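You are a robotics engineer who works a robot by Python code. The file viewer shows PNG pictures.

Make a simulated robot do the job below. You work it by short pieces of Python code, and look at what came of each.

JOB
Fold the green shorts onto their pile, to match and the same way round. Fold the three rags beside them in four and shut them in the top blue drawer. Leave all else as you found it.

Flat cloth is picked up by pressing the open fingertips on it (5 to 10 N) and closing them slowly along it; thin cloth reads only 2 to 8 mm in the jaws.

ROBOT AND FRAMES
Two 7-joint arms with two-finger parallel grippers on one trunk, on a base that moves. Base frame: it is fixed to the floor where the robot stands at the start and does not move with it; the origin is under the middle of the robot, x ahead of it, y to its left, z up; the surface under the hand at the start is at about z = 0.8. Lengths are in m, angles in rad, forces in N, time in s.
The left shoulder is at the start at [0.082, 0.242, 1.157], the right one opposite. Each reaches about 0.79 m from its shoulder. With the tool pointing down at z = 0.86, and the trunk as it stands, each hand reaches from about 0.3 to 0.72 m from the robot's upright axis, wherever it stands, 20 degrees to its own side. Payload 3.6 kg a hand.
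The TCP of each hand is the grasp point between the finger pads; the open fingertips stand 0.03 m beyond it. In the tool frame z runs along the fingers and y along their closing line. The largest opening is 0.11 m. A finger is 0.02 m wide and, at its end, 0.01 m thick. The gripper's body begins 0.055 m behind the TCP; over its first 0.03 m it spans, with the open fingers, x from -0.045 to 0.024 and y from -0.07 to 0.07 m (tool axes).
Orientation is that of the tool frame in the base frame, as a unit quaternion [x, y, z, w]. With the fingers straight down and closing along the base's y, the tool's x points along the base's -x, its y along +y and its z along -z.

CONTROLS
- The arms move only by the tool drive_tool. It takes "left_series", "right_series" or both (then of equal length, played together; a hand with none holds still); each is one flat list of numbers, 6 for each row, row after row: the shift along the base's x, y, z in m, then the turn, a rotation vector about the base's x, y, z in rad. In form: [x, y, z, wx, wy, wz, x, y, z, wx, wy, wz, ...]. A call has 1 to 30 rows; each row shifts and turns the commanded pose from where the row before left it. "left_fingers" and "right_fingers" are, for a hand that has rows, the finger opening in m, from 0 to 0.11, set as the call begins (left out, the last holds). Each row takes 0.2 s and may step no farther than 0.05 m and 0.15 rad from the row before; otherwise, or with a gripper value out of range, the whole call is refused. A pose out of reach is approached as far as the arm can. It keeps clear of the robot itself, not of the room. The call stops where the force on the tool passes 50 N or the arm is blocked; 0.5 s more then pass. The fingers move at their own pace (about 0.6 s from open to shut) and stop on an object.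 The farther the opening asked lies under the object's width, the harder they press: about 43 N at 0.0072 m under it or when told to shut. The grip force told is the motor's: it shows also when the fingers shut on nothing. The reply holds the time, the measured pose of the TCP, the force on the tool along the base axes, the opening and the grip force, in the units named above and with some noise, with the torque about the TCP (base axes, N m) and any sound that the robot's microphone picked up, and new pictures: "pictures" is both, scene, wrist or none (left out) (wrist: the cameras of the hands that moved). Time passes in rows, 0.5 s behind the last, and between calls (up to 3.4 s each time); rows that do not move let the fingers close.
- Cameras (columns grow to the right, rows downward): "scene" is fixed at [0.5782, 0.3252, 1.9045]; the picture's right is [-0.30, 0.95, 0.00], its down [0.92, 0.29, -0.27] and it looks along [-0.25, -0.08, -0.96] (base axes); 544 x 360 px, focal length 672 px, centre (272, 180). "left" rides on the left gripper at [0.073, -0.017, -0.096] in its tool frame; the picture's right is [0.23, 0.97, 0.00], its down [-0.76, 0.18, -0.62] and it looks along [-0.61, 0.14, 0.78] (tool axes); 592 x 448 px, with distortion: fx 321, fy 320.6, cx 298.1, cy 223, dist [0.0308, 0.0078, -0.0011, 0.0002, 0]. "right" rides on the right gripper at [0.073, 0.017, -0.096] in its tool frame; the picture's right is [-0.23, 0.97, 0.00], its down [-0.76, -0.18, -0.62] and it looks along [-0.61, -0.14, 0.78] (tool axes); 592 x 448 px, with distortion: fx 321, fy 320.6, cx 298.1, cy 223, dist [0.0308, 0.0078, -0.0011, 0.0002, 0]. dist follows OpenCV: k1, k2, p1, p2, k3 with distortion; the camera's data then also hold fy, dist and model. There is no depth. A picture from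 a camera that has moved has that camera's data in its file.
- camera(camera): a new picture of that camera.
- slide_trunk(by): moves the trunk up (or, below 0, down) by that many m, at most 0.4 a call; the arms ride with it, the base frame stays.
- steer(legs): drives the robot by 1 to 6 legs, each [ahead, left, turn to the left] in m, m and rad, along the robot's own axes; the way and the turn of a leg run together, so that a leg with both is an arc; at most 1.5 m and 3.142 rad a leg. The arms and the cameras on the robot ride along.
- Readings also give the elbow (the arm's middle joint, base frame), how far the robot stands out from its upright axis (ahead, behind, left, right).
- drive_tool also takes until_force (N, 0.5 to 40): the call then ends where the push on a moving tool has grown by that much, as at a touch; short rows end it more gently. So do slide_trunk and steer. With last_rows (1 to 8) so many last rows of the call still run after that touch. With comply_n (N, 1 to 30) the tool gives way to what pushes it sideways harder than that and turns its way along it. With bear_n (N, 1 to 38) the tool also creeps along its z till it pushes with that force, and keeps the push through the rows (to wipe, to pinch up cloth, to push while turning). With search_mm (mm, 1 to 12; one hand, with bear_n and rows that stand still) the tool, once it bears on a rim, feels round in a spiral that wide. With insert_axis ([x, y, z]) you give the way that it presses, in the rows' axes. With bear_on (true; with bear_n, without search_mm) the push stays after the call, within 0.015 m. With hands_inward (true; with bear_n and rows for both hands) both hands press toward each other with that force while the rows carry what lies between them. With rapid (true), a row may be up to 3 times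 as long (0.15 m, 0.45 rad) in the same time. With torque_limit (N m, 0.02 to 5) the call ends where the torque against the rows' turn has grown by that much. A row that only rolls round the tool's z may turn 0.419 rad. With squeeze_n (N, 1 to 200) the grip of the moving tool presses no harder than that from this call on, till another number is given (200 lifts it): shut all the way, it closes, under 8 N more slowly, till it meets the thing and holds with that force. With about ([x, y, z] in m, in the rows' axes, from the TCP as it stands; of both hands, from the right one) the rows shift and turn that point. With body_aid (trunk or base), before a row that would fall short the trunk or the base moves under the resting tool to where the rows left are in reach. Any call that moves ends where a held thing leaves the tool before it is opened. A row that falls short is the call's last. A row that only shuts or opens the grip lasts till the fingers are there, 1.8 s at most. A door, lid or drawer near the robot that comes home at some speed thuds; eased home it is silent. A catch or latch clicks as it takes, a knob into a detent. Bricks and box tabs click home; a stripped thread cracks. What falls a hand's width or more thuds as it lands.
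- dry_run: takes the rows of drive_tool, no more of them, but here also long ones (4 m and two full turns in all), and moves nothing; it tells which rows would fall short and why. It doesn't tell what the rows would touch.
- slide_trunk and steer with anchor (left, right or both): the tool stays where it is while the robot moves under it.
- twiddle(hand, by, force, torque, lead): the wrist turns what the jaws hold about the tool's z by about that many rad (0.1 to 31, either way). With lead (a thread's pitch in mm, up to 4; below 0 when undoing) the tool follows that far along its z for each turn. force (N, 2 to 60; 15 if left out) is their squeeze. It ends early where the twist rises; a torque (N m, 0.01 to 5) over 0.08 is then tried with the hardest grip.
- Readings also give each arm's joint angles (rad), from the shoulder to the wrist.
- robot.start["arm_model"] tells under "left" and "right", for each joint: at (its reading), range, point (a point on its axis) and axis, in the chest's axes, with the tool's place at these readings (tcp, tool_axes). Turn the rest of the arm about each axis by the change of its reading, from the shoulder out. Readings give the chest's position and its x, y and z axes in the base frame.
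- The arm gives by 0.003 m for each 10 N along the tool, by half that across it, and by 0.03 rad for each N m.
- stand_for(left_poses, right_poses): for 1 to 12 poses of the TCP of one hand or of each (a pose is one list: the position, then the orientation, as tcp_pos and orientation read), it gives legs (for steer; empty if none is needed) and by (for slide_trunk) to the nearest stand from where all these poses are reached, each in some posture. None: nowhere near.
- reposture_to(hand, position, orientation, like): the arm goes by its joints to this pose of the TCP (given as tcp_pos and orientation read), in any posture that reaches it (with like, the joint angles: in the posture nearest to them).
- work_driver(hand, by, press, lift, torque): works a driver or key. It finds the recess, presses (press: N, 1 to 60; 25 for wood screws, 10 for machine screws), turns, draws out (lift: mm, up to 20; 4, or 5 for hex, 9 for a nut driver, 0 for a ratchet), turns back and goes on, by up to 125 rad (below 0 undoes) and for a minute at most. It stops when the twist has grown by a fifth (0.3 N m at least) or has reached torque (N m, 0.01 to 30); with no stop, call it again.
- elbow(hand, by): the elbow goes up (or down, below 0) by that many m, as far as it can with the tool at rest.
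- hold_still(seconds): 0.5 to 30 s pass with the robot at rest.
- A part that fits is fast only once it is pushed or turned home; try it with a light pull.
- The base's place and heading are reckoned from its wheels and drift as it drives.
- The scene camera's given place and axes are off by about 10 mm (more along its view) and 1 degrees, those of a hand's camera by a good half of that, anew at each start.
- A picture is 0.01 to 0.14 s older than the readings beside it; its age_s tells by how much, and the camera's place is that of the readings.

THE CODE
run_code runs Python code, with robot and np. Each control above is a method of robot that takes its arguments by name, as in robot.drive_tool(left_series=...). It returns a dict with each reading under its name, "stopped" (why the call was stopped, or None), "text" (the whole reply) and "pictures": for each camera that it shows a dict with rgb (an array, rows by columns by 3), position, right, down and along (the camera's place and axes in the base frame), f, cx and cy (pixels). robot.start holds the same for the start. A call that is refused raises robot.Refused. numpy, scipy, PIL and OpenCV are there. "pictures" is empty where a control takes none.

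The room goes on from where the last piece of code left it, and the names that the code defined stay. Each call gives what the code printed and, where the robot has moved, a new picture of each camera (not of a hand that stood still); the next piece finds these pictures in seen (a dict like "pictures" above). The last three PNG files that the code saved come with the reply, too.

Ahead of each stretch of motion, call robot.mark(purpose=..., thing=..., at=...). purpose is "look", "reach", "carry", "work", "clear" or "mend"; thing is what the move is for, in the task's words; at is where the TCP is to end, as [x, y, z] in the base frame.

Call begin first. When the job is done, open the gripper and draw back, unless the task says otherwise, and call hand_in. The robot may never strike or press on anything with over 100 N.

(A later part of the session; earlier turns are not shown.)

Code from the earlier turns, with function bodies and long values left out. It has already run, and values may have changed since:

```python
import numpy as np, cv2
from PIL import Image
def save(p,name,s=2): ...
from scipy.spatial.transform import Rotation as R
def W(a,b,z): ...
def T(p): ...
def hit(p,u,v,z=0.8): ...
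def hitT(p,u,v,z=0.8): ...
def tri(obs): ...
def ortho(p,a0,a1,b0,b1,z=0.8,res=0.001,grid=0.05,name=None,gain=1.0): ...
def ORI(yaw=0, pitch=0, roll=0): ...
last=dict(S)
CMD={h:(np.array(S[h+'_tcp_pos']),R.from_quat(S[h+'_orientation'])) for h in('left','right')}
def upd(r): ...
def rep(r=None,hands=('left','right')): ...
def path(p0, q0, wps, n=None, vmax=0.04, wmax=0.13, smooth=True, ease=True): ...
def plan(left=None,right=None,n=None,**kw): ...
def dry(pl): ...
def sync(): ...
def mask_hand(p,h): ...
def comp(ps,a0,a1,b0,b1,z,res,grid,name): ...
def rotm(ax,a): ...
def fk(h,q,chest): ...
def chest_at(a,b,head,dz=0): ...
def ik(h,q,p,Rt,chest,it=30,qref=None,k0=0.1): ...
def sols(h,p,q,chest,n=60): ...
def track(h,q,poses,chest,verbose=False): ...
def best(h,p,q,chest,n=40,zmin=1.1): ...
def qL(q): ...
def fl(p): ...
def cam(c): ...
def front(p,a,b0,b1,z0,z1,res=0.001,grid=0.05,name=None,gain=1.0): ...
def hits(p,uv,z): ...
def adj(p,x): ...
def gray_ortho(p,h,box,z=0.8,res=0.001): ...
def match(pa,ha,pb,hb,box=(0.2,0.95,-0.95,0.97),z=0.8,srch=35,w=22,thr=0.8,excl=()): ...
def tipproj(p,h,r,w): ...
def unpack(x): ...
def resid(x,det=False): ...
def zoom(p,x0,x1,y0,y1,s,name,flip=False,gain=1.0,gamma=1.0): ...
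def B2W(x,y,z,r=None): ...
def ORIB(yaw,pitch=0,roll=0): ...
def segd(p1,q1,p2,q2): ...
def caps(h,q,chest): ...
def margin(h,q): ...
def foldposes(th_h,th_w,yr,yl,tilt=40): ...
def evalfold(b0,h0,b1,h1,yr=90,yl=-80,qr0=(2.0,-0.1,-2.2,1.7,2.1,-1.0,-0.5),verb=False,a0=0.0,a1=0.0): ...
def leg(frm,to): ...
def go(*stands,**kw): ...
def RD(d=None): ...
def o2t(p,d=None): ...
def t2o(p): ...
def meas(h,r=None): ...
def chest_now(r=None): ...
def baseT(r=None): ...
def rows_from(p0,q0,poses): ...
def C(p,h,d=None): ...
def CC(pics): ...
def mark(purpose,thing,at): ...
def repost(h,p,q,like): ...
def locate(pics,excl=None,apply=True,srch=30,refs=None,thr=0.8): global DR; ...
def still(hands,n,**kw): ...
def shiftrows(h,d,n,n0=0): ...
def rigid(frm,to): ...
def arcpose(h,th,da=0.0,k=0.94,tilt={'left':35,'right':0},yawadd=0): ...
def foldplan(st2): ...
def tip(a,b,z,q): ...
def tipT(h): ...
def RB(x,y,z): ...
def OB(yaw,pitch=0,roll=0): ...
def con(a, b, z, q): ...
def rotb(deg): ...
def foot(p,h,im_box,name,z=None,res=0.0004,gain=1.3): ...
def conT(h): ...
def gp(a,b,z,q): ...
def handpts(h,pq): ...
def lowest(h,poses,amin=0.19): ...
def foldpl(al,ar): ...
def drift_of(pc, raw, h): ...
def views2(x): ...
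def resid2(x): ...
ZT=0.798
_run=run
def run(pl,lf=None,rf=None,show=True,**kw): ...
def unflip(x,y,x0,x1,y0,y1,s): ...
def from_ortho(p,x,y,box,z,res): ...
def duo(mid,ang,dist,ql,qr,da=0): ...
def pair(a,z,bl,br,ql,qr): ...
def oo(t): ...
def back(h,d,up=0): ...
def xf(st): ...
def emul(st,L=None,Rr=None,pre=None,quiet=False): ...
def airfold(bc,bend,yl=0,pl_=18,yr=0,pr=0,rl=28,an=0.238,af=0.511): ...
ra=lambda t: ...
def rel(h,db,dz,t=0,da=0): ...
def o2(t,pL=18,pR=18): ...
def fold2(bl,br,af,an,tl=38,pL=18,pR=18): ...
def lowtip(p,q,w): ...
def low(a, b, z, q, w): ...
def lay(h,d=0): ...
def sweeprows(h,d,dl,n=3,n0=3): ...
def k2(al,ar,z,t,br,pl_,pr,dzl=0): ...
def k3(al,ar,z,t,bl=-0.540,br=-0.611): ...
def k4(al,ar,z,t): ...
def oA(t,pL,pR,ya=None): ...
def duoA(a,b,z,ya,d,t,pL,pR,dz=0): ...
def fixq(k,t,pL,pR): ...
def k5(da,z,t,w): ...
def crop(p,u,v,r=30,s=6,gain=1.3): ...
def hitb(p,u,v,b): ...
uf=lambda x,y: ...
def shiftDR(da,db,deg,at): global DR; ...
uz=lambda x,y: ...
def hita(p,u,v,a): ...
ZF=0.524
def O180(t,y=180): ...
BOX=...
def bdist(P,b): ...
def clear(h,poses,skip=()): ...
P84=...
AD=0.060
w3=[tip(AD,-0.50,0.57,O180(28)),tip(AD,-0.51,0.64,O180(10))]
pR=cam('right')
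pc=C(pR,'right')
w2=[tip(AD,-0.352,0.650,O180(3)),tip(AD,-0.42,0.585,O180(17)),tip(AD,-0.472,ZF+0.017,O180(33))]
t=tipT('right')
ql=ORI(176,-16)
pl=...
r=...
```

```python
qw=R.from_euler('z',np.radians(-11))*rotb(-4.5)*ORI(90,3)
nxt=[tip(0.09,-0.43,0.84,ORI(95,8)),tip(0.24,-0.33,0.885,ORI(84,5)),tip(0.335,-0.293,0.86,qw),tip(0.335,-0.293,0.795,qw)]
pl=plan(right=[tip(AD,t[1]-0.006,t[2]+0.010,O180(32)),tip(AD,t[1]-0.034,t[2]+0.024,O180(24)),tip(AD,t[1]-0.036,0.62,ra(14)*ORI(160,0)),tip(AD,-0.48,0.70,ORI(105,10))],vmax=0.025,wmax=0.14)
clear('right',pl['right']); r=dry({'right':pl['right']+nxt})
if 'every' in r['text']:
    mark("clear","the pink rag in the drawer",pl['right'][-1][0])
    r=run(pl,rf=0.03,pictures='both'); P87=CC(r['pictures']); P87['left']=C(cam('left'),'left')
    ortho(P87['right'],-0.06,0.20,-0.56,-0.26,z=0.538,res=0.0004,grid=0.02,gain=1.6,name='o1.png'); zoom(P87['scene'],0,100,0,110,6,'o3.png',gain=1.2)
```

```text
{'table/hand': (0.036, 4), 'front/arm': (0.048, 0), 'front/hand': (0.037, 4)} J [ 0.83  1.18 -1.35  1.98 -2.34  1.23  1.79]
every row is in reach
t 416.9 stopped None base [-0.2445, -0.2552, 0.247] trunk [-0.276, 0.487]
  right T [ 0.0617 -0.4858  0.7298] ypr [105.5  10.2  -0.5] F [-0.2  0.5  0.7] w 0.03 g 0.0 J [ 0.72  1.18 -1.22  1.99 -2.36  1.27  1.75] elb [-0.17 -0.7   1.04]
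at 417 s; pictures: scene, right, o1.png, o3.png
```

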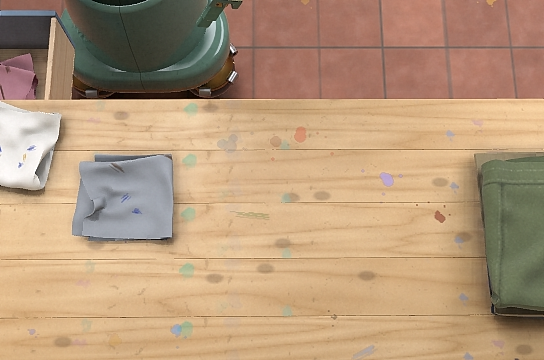

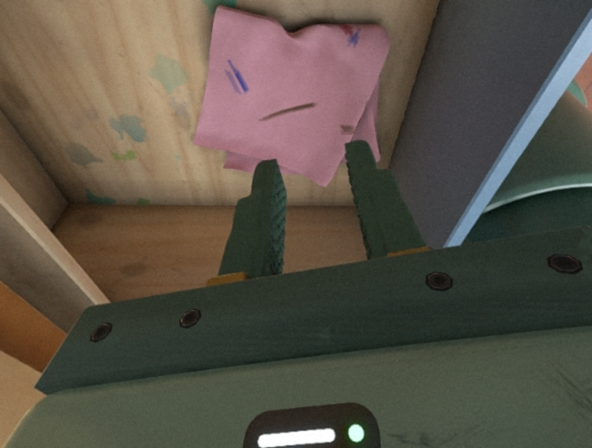

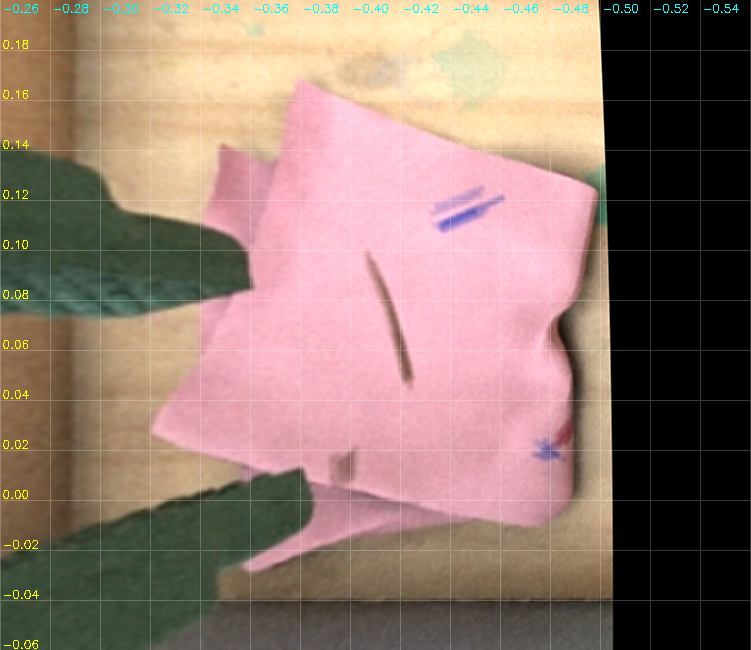

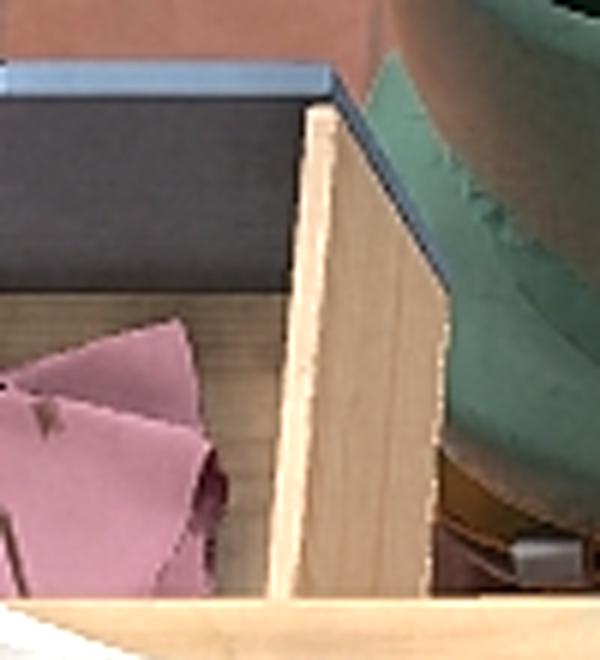

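```python
S=P87['scene']; Rr_=P87['right']
zoom(Rr_,180,410,0,200,5,'o1.png',gain=1.7)
ortho(S,-0.06,0.16,-0.42,-0.27,z=0.538,res=0.0003,grid=0.02,gain=1.3,name='o2.png')
for nm,a,b in[('upper corner',(327,186),(34.7,73)),('floor corner',(393,165),(47.5,48.8))]:
    X,e=tri([(Rr_,*a),(S,*b)]); print(nm,T(X).round(4),np.round(e,1))
print('lower corner scene',hitT(S,29.7,53.2,0.536),' upper scene',hitT(S,34.7,73,0.545))
```

```text
upper corner [ 0.0324 -0.3389  0.5551] [3.8 1.9]
floor corner [-0.0502 -0.3318  0.5091] [5.9 3.2]
lower corner scene [-0.0191 -0.3602  0.536 ]  upper scene [ 0.0323 -0.3427  0.545 ]
at 417 s; pictures: o1.png, o2.png
```

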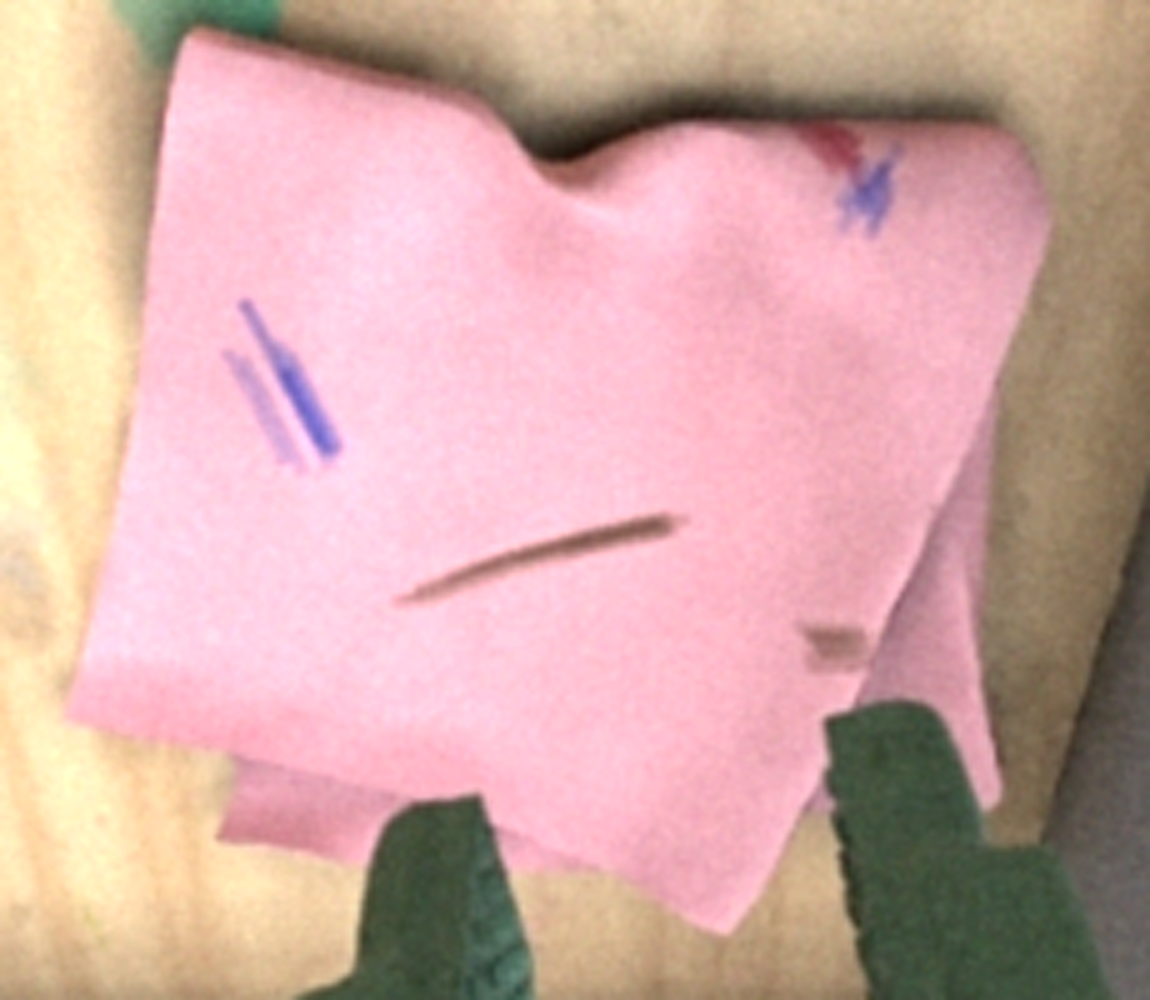

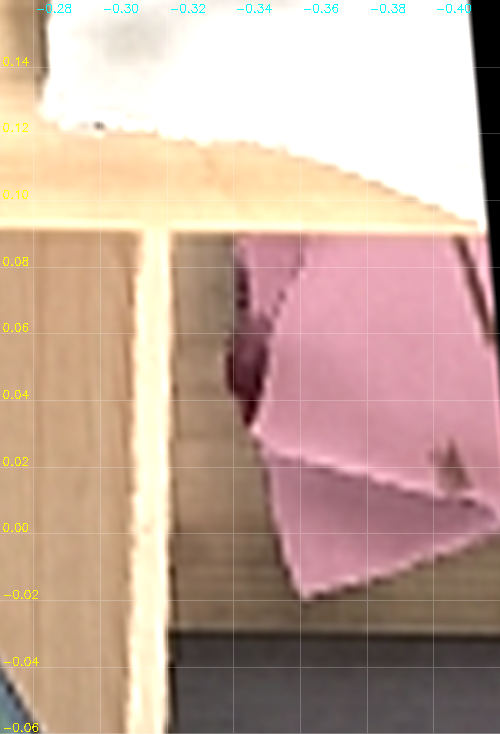

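```python
ZF=0.532; BOX['floor']=([-0.04,-0.76,0.5],[0.3,-0.28,ZF]); BOX['wallL']=([-0.04,-0.288,0.515],[0.3,-0.276,0.657])
RZ=lambda d:R.from_euler('z',np.radians(d))
qa=RZ(-15)*ra(11)*ORI(180,6); qb=RZ(4)*ra(7)*ORI(180,17)
A0=(0.047,-0.360); B0=(0.000,-0.384)
wf=[tip(0.055,-0.40,0.63,RZ(-25)*ra(8)*ORI(180,5)),tip(*A0,0.585,qa),tip(*A0,ZF+0.006,qa),tip(0.044,-0.368,0.56,qa),tip(*B0,0.56,qb),tip(*B0,0.548,qb),tip(0.01,-0.385,0.60,qb),tip(0.05,-0.44,0.70,ORI(130,8))]
ps=path(*CMD['right'],wf,vmax=0.02); clear('right',ps,skip=('floor',))
r=dry({'right':path(*CMD['right'],wf[:2],n=10)+wf[2:]+nxt})
```

```text
{'table/hand': (0.037, 22), 'front/arm': (0.033, 17), 'front/hand': (0.019, 17), 'wallL/arm': (0.054, 12), 'wallL/hand': (0.013, 11)} J [ 1.11  1.07 -1.68  2.03 -2.39  1.28  1.58]
every row is in reach
at 417 s; pictures: scene
```

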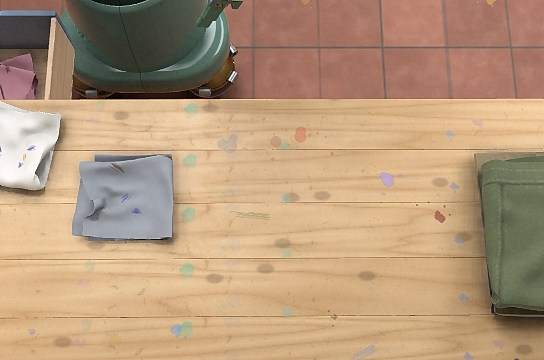

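```python
pl=plan(right=wf[:2],vmax=0.03,wmax=0.13)
mark("mend","the skewed upper half of the pink rag",wf[2][0])
r=run(pl,rf=0.04,pictures='both'); P88=CC(r['pictures'])
_=foot(P88['right'],'right',(-0.06,0.14,-0.46,-0.27),'o1.png',z=0.548,res=0.0003,gain=1.9)
zoom(P88['scene'],0,100,0,110,6,'o3.png',gain=1.2)
```

```text
t 419.5 stopped None base [-0.2446, -0.2552, 0.247] trunk [-0.276, 0.487]
  right T [ 0.048  -0.3658  0.614 ] ypr [165.9   5.7 -10.7] F [-0.6  0.9  0. ] w 0.0401 g 0.1 J [ 0.76  0.76 -1.51  1.67 -2.53  1.08  1.  ] elb [-0.11 -0.61  0.96]
at 420 s; pictures: scene, right, o1.png, o3.png
```

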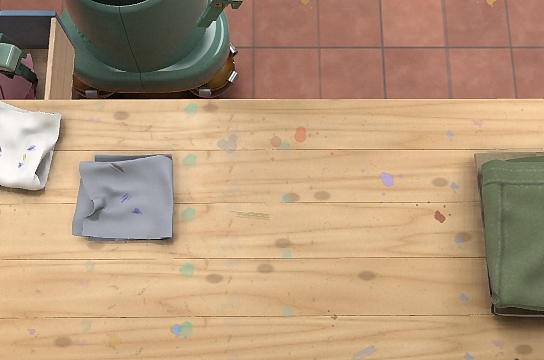

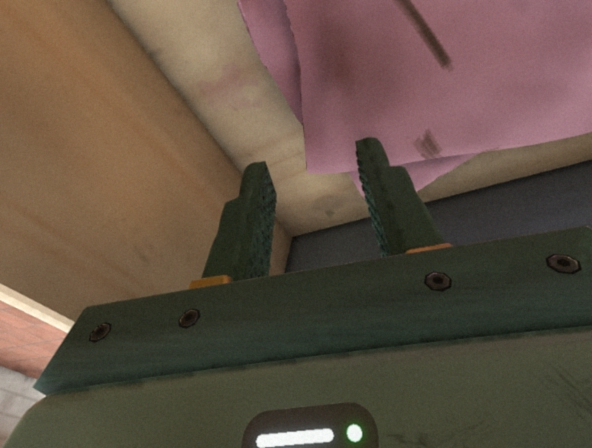

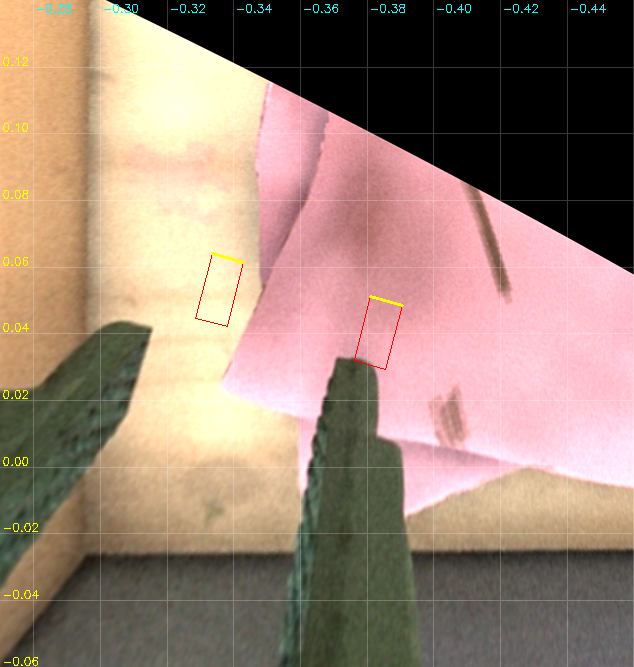

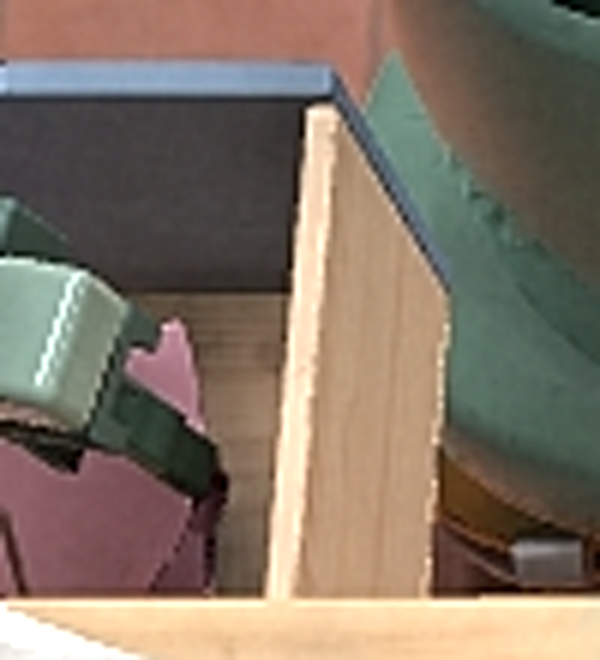

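```python
A0=(0.043,-0.358)
pl=plan(right=[tip(*A0,0.565,qa),tip(*A0,ZF+0.016,qa)],n=3); clear('right',pl['right']+[tip(*A0,ZF+0.008,qa)],skip=('floor',))
run(pl,show=False)
r=still(('right',),4,bear_n=3,insert_axis=[0,0,-1],pictures='wrist'); print(tipT('right'),lowtip(*meas('right'),0.04))
zoom(r['pictures']['right'],180,480,40,280,3.2,'o1.png',gain=2.0)
r=run({'right':sweeprows('right',W(-0.002,-0.007,0),[0,0,0],3,2)},rf=0.0,squeeze_n=35,pictures='wrist'); print(tipT('right'))
zoom(r['pictures']['right'],180,480,40,280,3.2,'o2.png',gain=2.0)
```

```text
{'front/arm': (0.038, 3), 'front/hand': (0.026, 1), 'wallL/arm': (0.049, 3), 'wallL/hand': (0.011, 3)} J [ 0.75  0.67 -1.59  1.49 -2.46  0.92  1.  ]
t 421.8 stopped None base [-0.2445, -0.2552, 0.247] trunk [-0.276, 0.487]
  right T [ 0.0441 -0.3644  0.5737] ypr [165.9   5.9 -11.2] F [-0.5  0.5  0.7] w 0.0401 g 0.1 J [ 0.7   0.68 -1.5   1.51 -2.5   0.97  0.96] elb [-0.12 -0.6   0.94]
[ 0.04257967 -0.35802649  0.54443206] 0.5375855688468313
t 423.2 stopped None base [-0.2446, -0.2552, 0.247] trunk [-0.276, 0.487]
  right T [ 0.0426 -0.3714  0.5736] ypr [166.    6.  -11.2] F [-0.3  0.6  0.7] w 0.0015 g 43.1 J [ 0.7   0.7  -1.5   1.52 -2.49  0.96  0.95] elb [-0.12 -0.6   0.94]
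[ 0.04104616 -0.3649604   0.54433817]
at 423 s; pictures: scene, right, o1.png, o2.png
```

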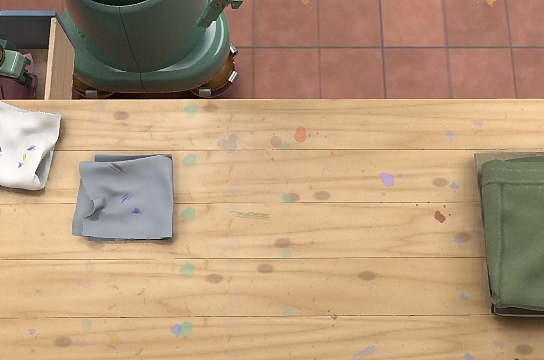

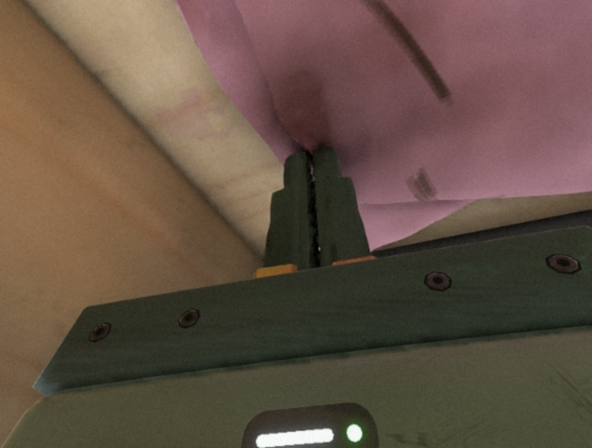

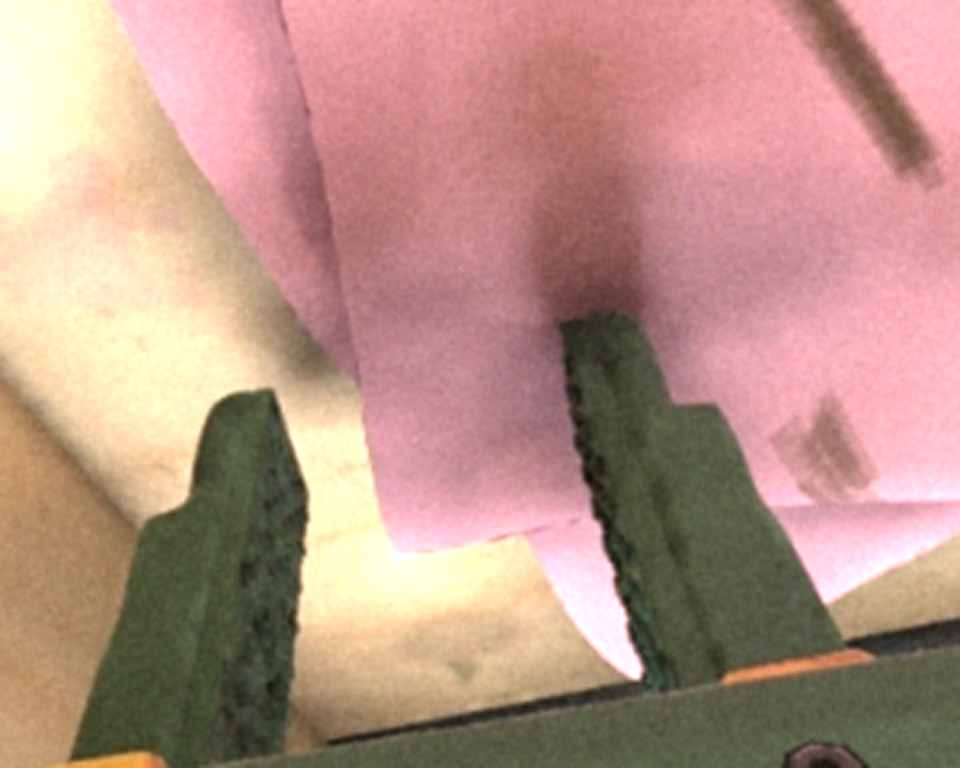

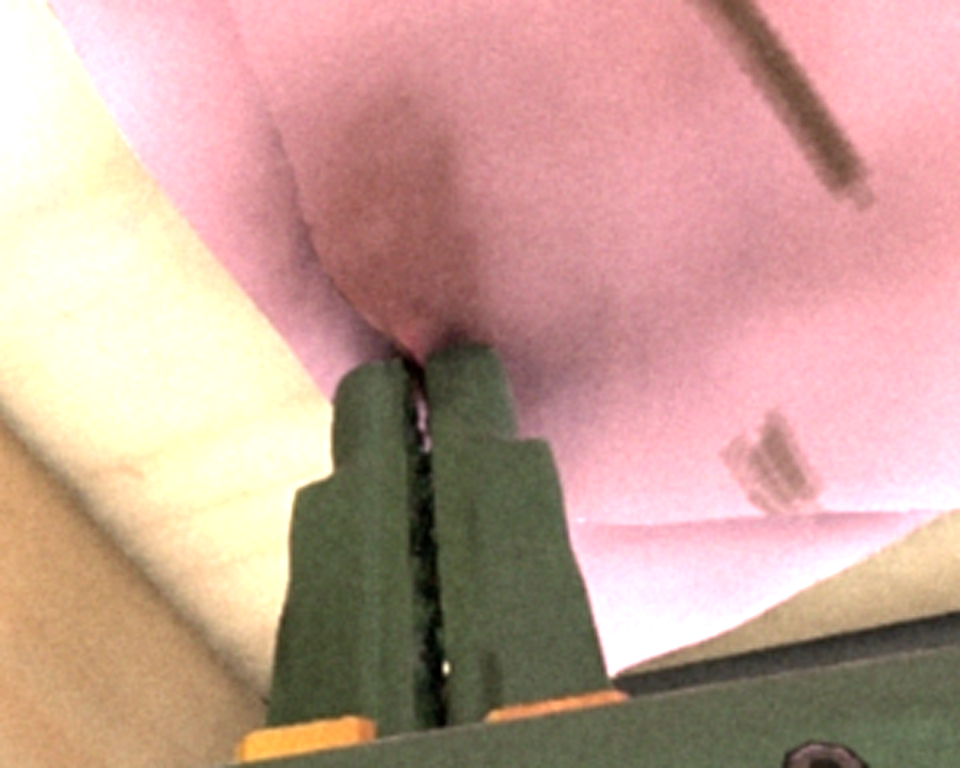

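```python
t=tipT('right')
pl=plan(right=[tip(t[0]-0.006,t[1]-0.001,0.563,qa),tip(0.008,-0.378,0.563,RZ(0)*ra(8)*ORI(180,15)),tip(-0.002,-0.381,0.548,qb)],vmax=0.015)
clear('right',pl['right'],skip=('floor',)); r=dry(pl)
if 'every' in r['text']:
    r=run(pl,pictures='both'); P89=CC(r['pictures'])
    zoom(P89['scene'],0,100,0,110,6,'o3.png',gain=1.2); save(np.clip(P89['right']['rgb']*1.8,0,255).astype(np.uint8),'o1.png',2)
```

```text
{'table/hand': (0.059, 6), 'front/arm': (0.029, 6), 'front/hand': (0.016, 6), 'wallL/arm': (0.057, 6), 'wallL/hand': (0.018, 0)} J [ 0.89  0.65 -1.77  1.47 -2.24  1.11  0.56]
every row is in reach
t 425.0 stopped None base [-0.2445, -0.2552, 0.247] trunk [-0.276, 0.487]
  right T [ 0.007  -0.3842  0.5769] ypr [-173.5   17.    -7.1] F [-0.3  0.5  0.3] w 0.0008 g 42.7 J [ 0.82  0.66 -1.66  1.47 -2.31  1.18  0.5 ] elb [-0.09 -0.59  0.95]
at 425 s; pictures: scene, right, o3.png, o1.png
```

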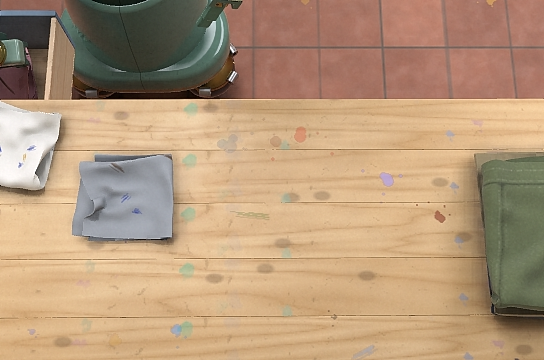

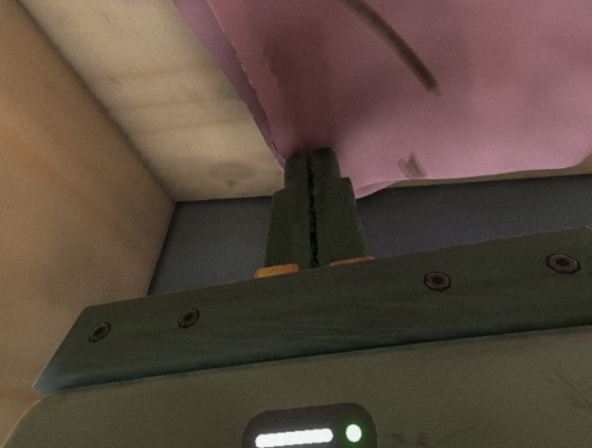

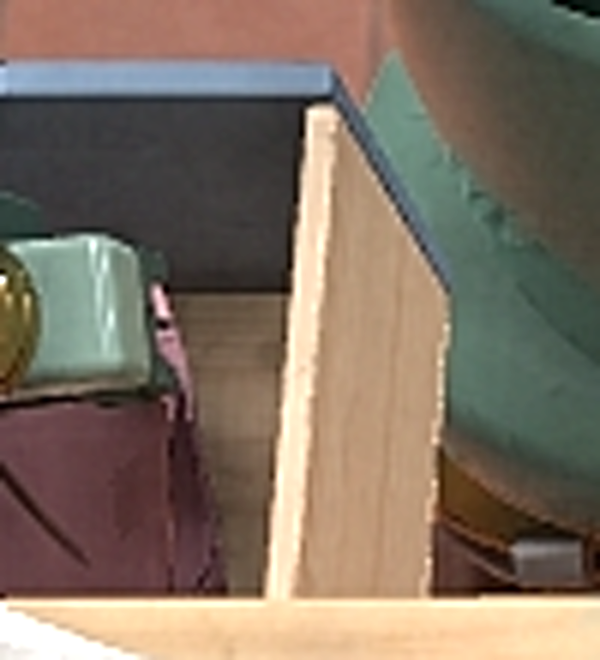

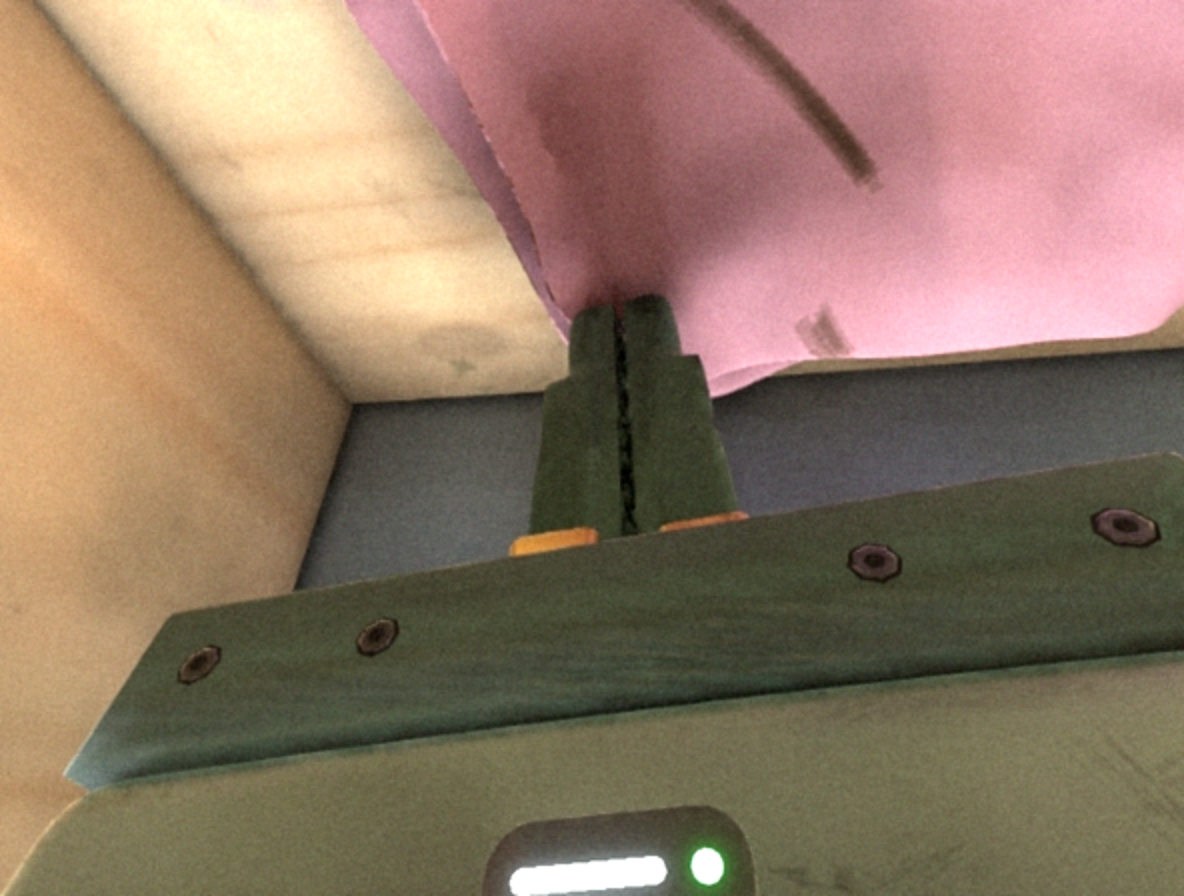

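```python
pl=plan(right=[tip(0.002,-0.381,0.565,qb),tip(0.02,-0.39,0.62,RZ(-5)*ra(6)*ORI(180,12)),tip(0.062,-0.478,0.71,ORI(112,10))],vmax=0.028,wmax=0.14)
pl={'right':[CMD['right']]+pl['right']}
clear('right',pl['right'],skip=('floor',)); r=dry({'right':pl['right']+nxt})
if 'every' in r['text']:
    mark("clear","the pink rag in the drawer",pl['right'][-1][0])
    r=run(pl,rf=0.03,pictures='both'); P90=CC(r['pictures'])
    ortho(P90['right'],-0.06,0.20,-0.56,-0.26,z=0.540,res=0.0004,grid=0.02,gain=1.6,name='o1.png'); zoom(P90['scene'],0,100,0,110,6,'o3.png',gain=1.2)
```

```text
{'table/hand': (0.04, 5), 'front/arm': (0.029, 0), 'front/hand': (0.016, 0), 'wallL/arm': (0.057, 0), 'wallL/hand': (0.029, 0)} J [ 0.97  1.19 -1.48  1.99 -2.29  1.24  1.69]
every row is in reach
t 428.5 stopped None base [-0.2445, -0.2551, 0.247] trunk [-0.276, 0.487]
  right T [ 0.0644 -0.4827  0.7392] ypr [112.1  10.   -0.3] F [-0.3  0.4  0.5] w 0.0296 g 0.0 J [ 0.82  1.18 -1.3   1.99 -2.34  1.3   1.64] elb [-0.16 -0.7   1.05]
at 429 s; pictures: scene, right, o1.png, o3.png
```

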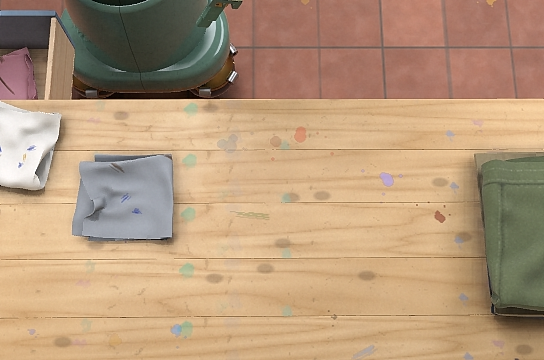

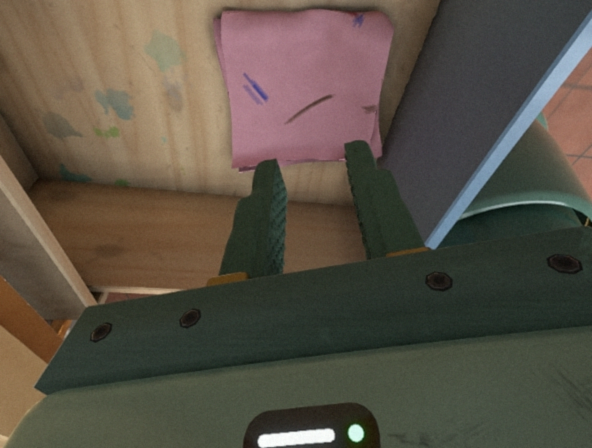

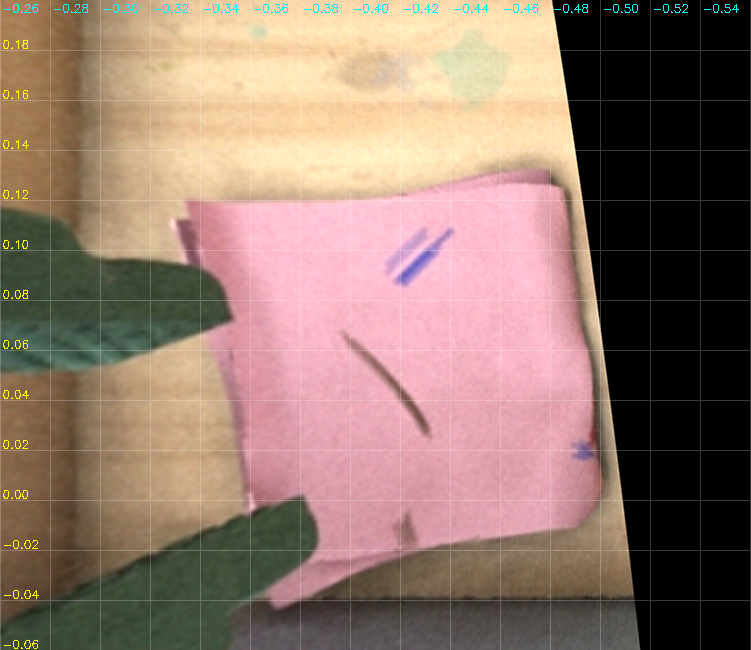

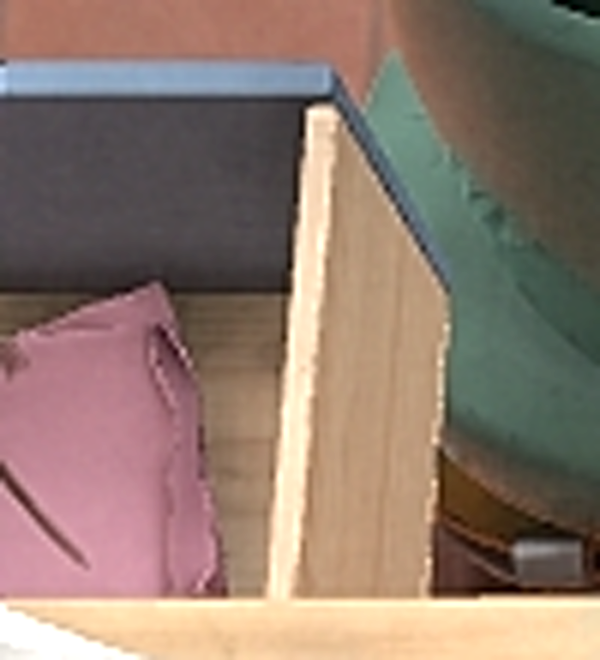

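```python
wv=[tip(0.085,-0.44,0.84,ORI(98,8)),tip(0.23,-0.34,0.892,ORI(84,5)),tip(0.325,-0.295,0.872,qw)]
pl=plan(right=wv,vmax=0.045); clear('right',pl['right'],skip=('floor',))
r=dry({'right':pl['right']+[tip(0.33,-0.293,0.793,qw)]})
if 'every' in r['text']:
    mark("reach","the folded white rag",tip(0.33,-0.293,0.80,qw)[0])
    r=run(pl,rf=0.05,pictures='both'); P91=CC(r['pictures']); P91['left']=C(cam('left'),'left')
    _=foot(P91['right'],'right',(0.17,0.41,-0.40,-0.16),'o1.png',z=ZT+0.010,res=0.0003,gain=1.15)
    ortho(P91['scene'],0.17,0.42,-0.30,-0.14,z=ZT+0.01,res=0.0004,grid=0.02,name='o3.png',gain=1.0)
```

```text
{'table/hand': (0.047, 0)} J [ 1.59  0.25 -1.51  0.94 -2.19  1.83  1.88]
every row is in reach
t 431.7 stopped None base [-0.2446, -0.2552, 0.247] trunk [-0.276, 0.487]
  right T [ 0.3269 -0.2959  0.9015] ypr [78.5  3.   4.6] F [-0.7  0.7 -0.1] w 0.0498 g 0.1 J [ 1.49  0.24 -1.29  0.94 -2.44  1.97  1.8 ] elb [ 0.06 -0.48  1.09]
at 432 s; pictures: scene, right, o1.png, o3.png
```

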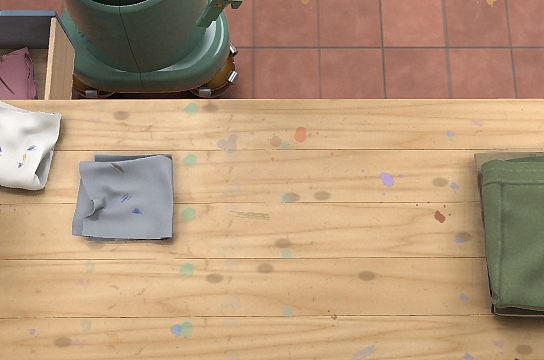

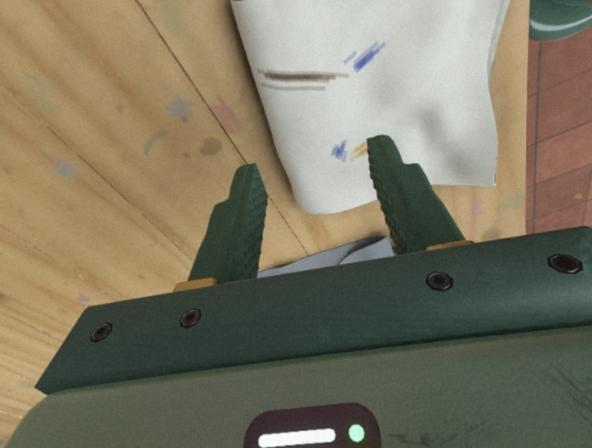

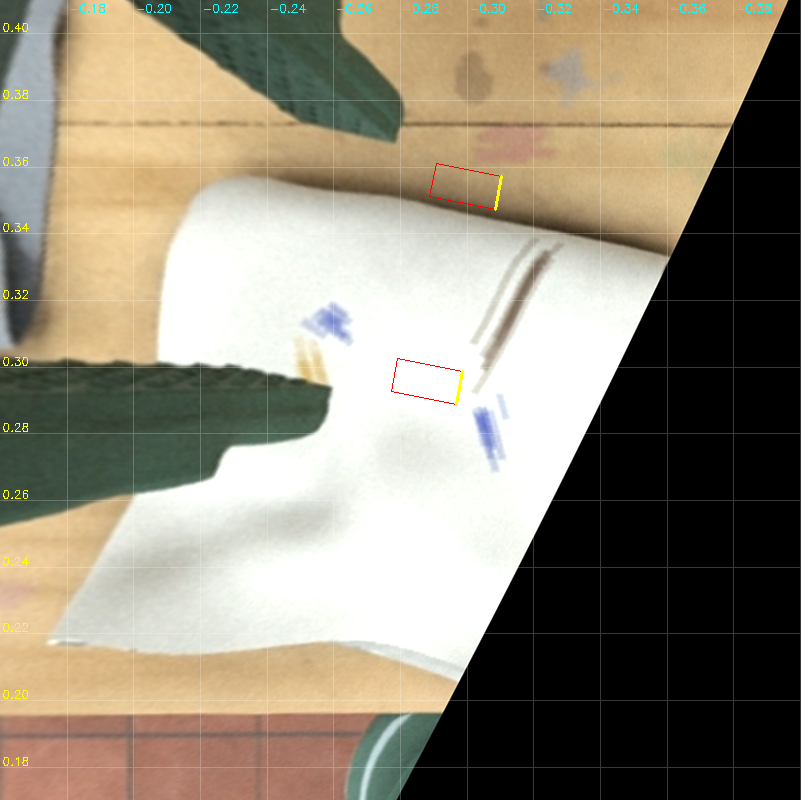

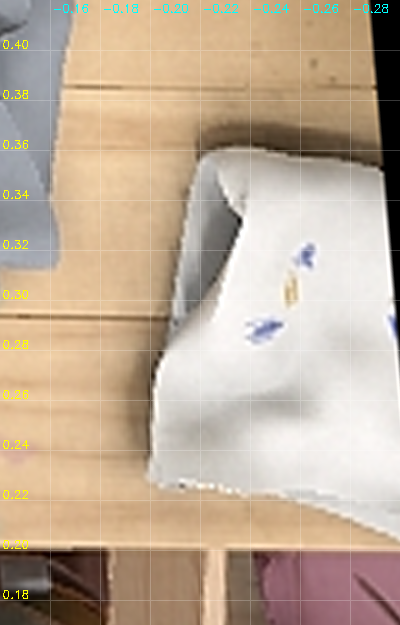

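```python
import inspect
print(tipT('right'), tipT('left'))
```

```text
[ 0.32478268 -0.29390736  0.87163986] [0.08637084 0.0421553  0.93751365]
at 432 s; pictures: none, as the robot has not moved
```

```python
pr=cam('right'); pl_=cam('left'); ps=cam('scene')
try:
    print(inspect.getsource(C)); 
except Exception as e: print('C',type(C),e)
print(type(CC))
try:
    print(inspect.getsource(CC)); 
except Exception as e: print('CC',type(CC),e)
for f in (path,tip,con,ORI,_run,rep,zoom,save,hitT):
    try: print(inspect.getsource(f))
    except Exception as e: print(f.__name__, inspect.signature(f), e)
Image.fromarray(pr['rgb']).save('r.png'); Image.fromarray(pl_['rgb']).save('l.png'); Image.fromarray(ps['rgb']).save('s.png')
```

```text
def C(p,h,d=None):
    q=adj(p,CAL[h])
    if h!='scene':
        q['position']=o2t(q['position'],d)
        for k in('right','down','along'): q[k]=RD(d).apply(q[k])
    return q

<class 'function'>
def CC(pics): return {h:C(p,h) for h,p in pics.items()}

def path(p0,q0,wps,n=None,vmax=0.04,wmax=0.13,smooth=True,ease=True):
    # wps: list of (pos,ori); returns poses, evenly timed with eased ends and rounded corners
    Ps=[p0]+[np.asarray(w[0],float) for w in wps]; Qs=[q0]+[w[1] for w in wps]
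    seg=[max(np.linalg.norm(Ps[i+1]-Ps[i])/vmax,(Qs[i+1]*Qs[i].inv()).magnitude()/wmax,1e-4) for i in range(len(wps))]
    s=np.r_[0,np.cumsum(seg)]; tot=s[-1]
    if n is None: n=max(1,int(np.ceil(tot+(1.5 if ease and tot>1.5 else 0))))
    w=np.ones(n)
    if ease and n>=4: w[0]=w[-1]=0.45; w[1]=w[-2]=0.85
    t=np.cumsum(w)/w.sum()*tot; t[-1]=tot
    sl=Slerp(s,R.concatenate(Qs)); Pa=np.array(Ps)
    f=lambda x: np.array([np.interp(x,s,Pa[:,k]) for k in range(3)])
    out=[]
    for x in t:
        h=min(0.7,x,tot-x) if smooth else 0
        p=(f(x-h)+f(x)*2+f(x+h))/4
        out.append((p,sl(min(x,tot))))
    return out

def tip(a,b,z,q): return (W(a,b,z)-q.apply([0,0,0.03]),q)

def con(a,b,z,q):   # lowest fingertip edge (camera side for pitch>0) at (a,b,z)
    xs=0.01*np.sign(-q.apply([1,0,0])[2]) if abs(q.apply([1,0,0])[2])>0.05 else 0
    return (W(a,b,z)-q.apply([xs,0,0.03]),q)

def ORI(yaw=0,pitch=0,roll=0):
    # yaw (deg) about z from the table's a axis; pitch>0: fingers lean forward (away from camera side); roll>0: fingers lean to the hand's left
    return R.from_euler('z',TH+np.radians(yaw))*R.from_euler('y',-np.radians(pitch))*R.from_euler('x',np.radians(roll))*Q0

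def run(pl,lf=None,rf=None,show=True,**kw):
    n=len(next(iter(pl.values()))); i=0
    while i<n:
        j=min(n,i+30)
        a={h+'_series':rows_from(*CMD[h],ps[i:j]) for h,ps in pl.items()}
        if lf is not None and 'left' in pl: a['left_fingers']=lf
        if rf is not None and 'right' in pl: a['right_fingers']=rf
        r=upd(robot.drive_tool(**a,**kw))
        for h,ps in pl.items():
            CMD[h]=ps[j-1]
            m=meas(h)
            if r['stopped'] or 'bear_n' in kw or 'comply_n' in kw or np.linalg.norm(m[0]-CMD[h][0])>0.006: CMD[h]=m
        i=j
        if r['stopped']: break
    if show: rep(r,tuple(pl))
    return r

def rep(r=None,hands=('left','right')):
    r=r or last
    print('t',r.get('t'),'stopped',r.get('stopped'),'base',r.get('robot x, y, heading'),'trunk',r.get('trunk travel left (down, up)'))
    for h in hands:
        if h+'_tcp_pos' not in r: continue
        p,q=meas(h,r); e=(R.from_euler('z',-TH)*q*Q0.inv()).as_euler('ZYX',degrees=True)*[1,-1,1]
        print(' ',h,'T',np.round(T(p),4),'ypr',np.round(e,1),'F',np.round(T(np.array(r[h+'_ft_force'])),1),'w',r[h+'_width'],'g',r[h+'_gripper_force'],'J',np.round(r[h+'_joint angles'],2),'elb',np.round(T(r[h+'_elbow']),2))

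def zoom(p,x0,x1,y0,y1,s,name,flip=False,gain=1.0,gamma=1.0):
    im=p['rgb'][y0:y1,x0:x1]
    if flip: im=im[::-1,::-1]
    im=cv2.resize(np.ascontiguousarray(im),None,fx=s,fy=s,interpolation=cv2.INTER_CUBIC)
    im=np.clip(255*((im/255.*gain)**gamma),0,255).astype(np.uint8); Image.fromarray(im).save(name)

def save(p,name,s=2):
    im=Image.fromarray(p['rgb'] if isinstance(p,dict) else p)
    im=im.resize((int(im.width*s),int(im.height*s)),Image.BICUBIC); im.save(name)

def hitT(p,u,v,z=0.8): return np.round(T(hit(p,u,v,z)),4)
at 432 s; pictures: r.png, l.png, s.png
```

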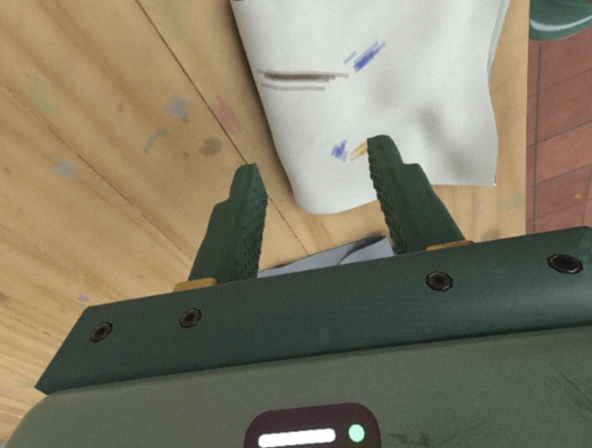

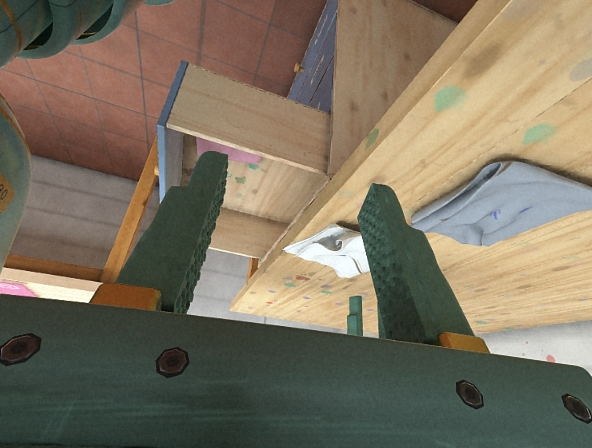

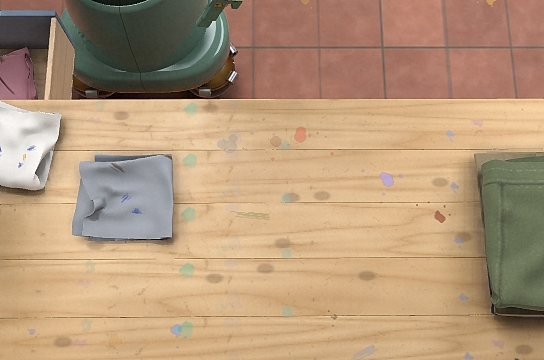

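```python
p=C(pr,'right')
foot(p,'right',(0.17,0.42,-0.42,-0.17),'f.png',res=0.0004)
print(meas('right')[1].as_quat(), qw.as_quat())
rep(last)
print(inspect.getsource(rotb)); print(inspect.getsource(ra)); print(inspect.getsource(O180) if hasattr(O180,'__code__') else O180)
```

```text
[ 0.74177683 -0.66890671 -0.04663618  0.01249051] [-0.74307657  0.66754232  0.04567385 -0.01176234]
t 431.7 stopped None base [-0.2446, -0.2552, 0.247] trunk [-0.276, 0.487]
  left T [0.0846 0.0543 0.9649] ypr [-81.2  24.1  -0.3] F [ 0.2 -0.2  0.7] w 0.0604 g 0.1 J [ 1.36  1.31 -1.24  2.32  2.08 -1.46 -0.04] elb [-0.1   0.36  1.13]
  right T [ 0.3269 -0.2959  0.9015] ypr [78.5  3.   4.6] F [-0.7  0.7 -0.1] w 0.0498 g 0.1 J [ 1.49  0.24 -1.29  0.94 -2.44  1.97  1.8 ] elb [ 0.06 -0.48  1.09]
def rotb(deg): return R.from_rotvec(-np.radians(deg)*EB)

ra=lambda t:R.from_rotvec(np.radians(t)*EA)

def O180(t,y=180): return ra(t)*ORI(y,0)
at 432 s; pictures: f.png
```

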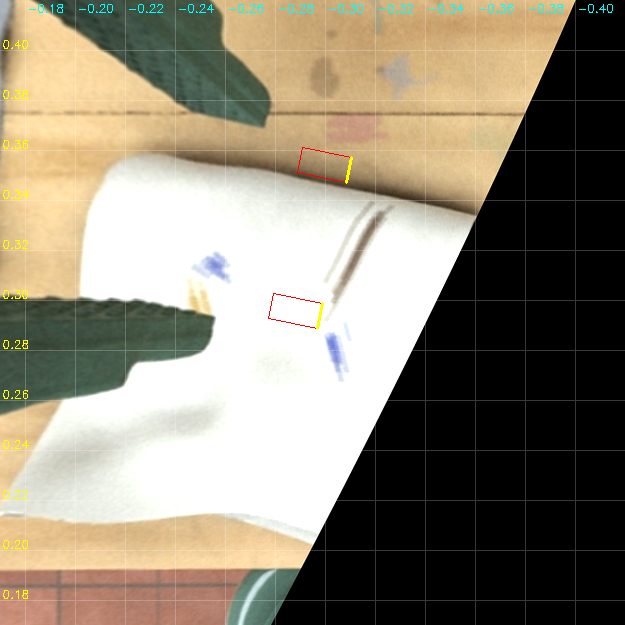

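```python
g=low(0.3275,-0.287,ZT+0.009,qw,0.05)
mark('reach','white rag',g[0])
r=run(plan(right=[g],vmax=0.025))
print(tipT('right'))
r=still(('right',),5,bear_n=6,insert_axis=[0,0,-1])
print(tipT('right'), 'out of reach' in r['text'])
pr=cam('right'); p=C(pr,'right'); Image.fromarray(pr['rgb']).save('r.png')
```

```text
t 432.9 stopped None base [-0.2445, -0.2552, 0.247] trunk [-0.276, 0.487]
  right T [ 0.3291 -0.2898  0.8397] ypr [79.   3.1  4.4] F [-0.7  0.4  0.5] w 0.0498 g 0.1 J [ 1.4   0.17 -1.28  0.81 -2.45  1.82  1.8 ] elb [ 0.06 -0.45  1.06]
[ 0.32711673 -0.28774868  0.80983187]
t 434.3 stopped None base [-0.2446, -0.2552, 0.247] trunk [-0.276, 0.487]
  right T [ 0.3288 -0.2899  0.8308] ypr [78.9  3.2  4.3] F [-2.1  0.2  4.1] w 0.0494 g 0.1 J [ 1.38  0.16 -1.28  0.78 -2.45  1.8   1.8 ] elb [ 0.05 -0.45  1.06]
[ 0.32692852 -0.28786078  0.80093086] False
at 434 s; pictures: scene, right, r.png
```

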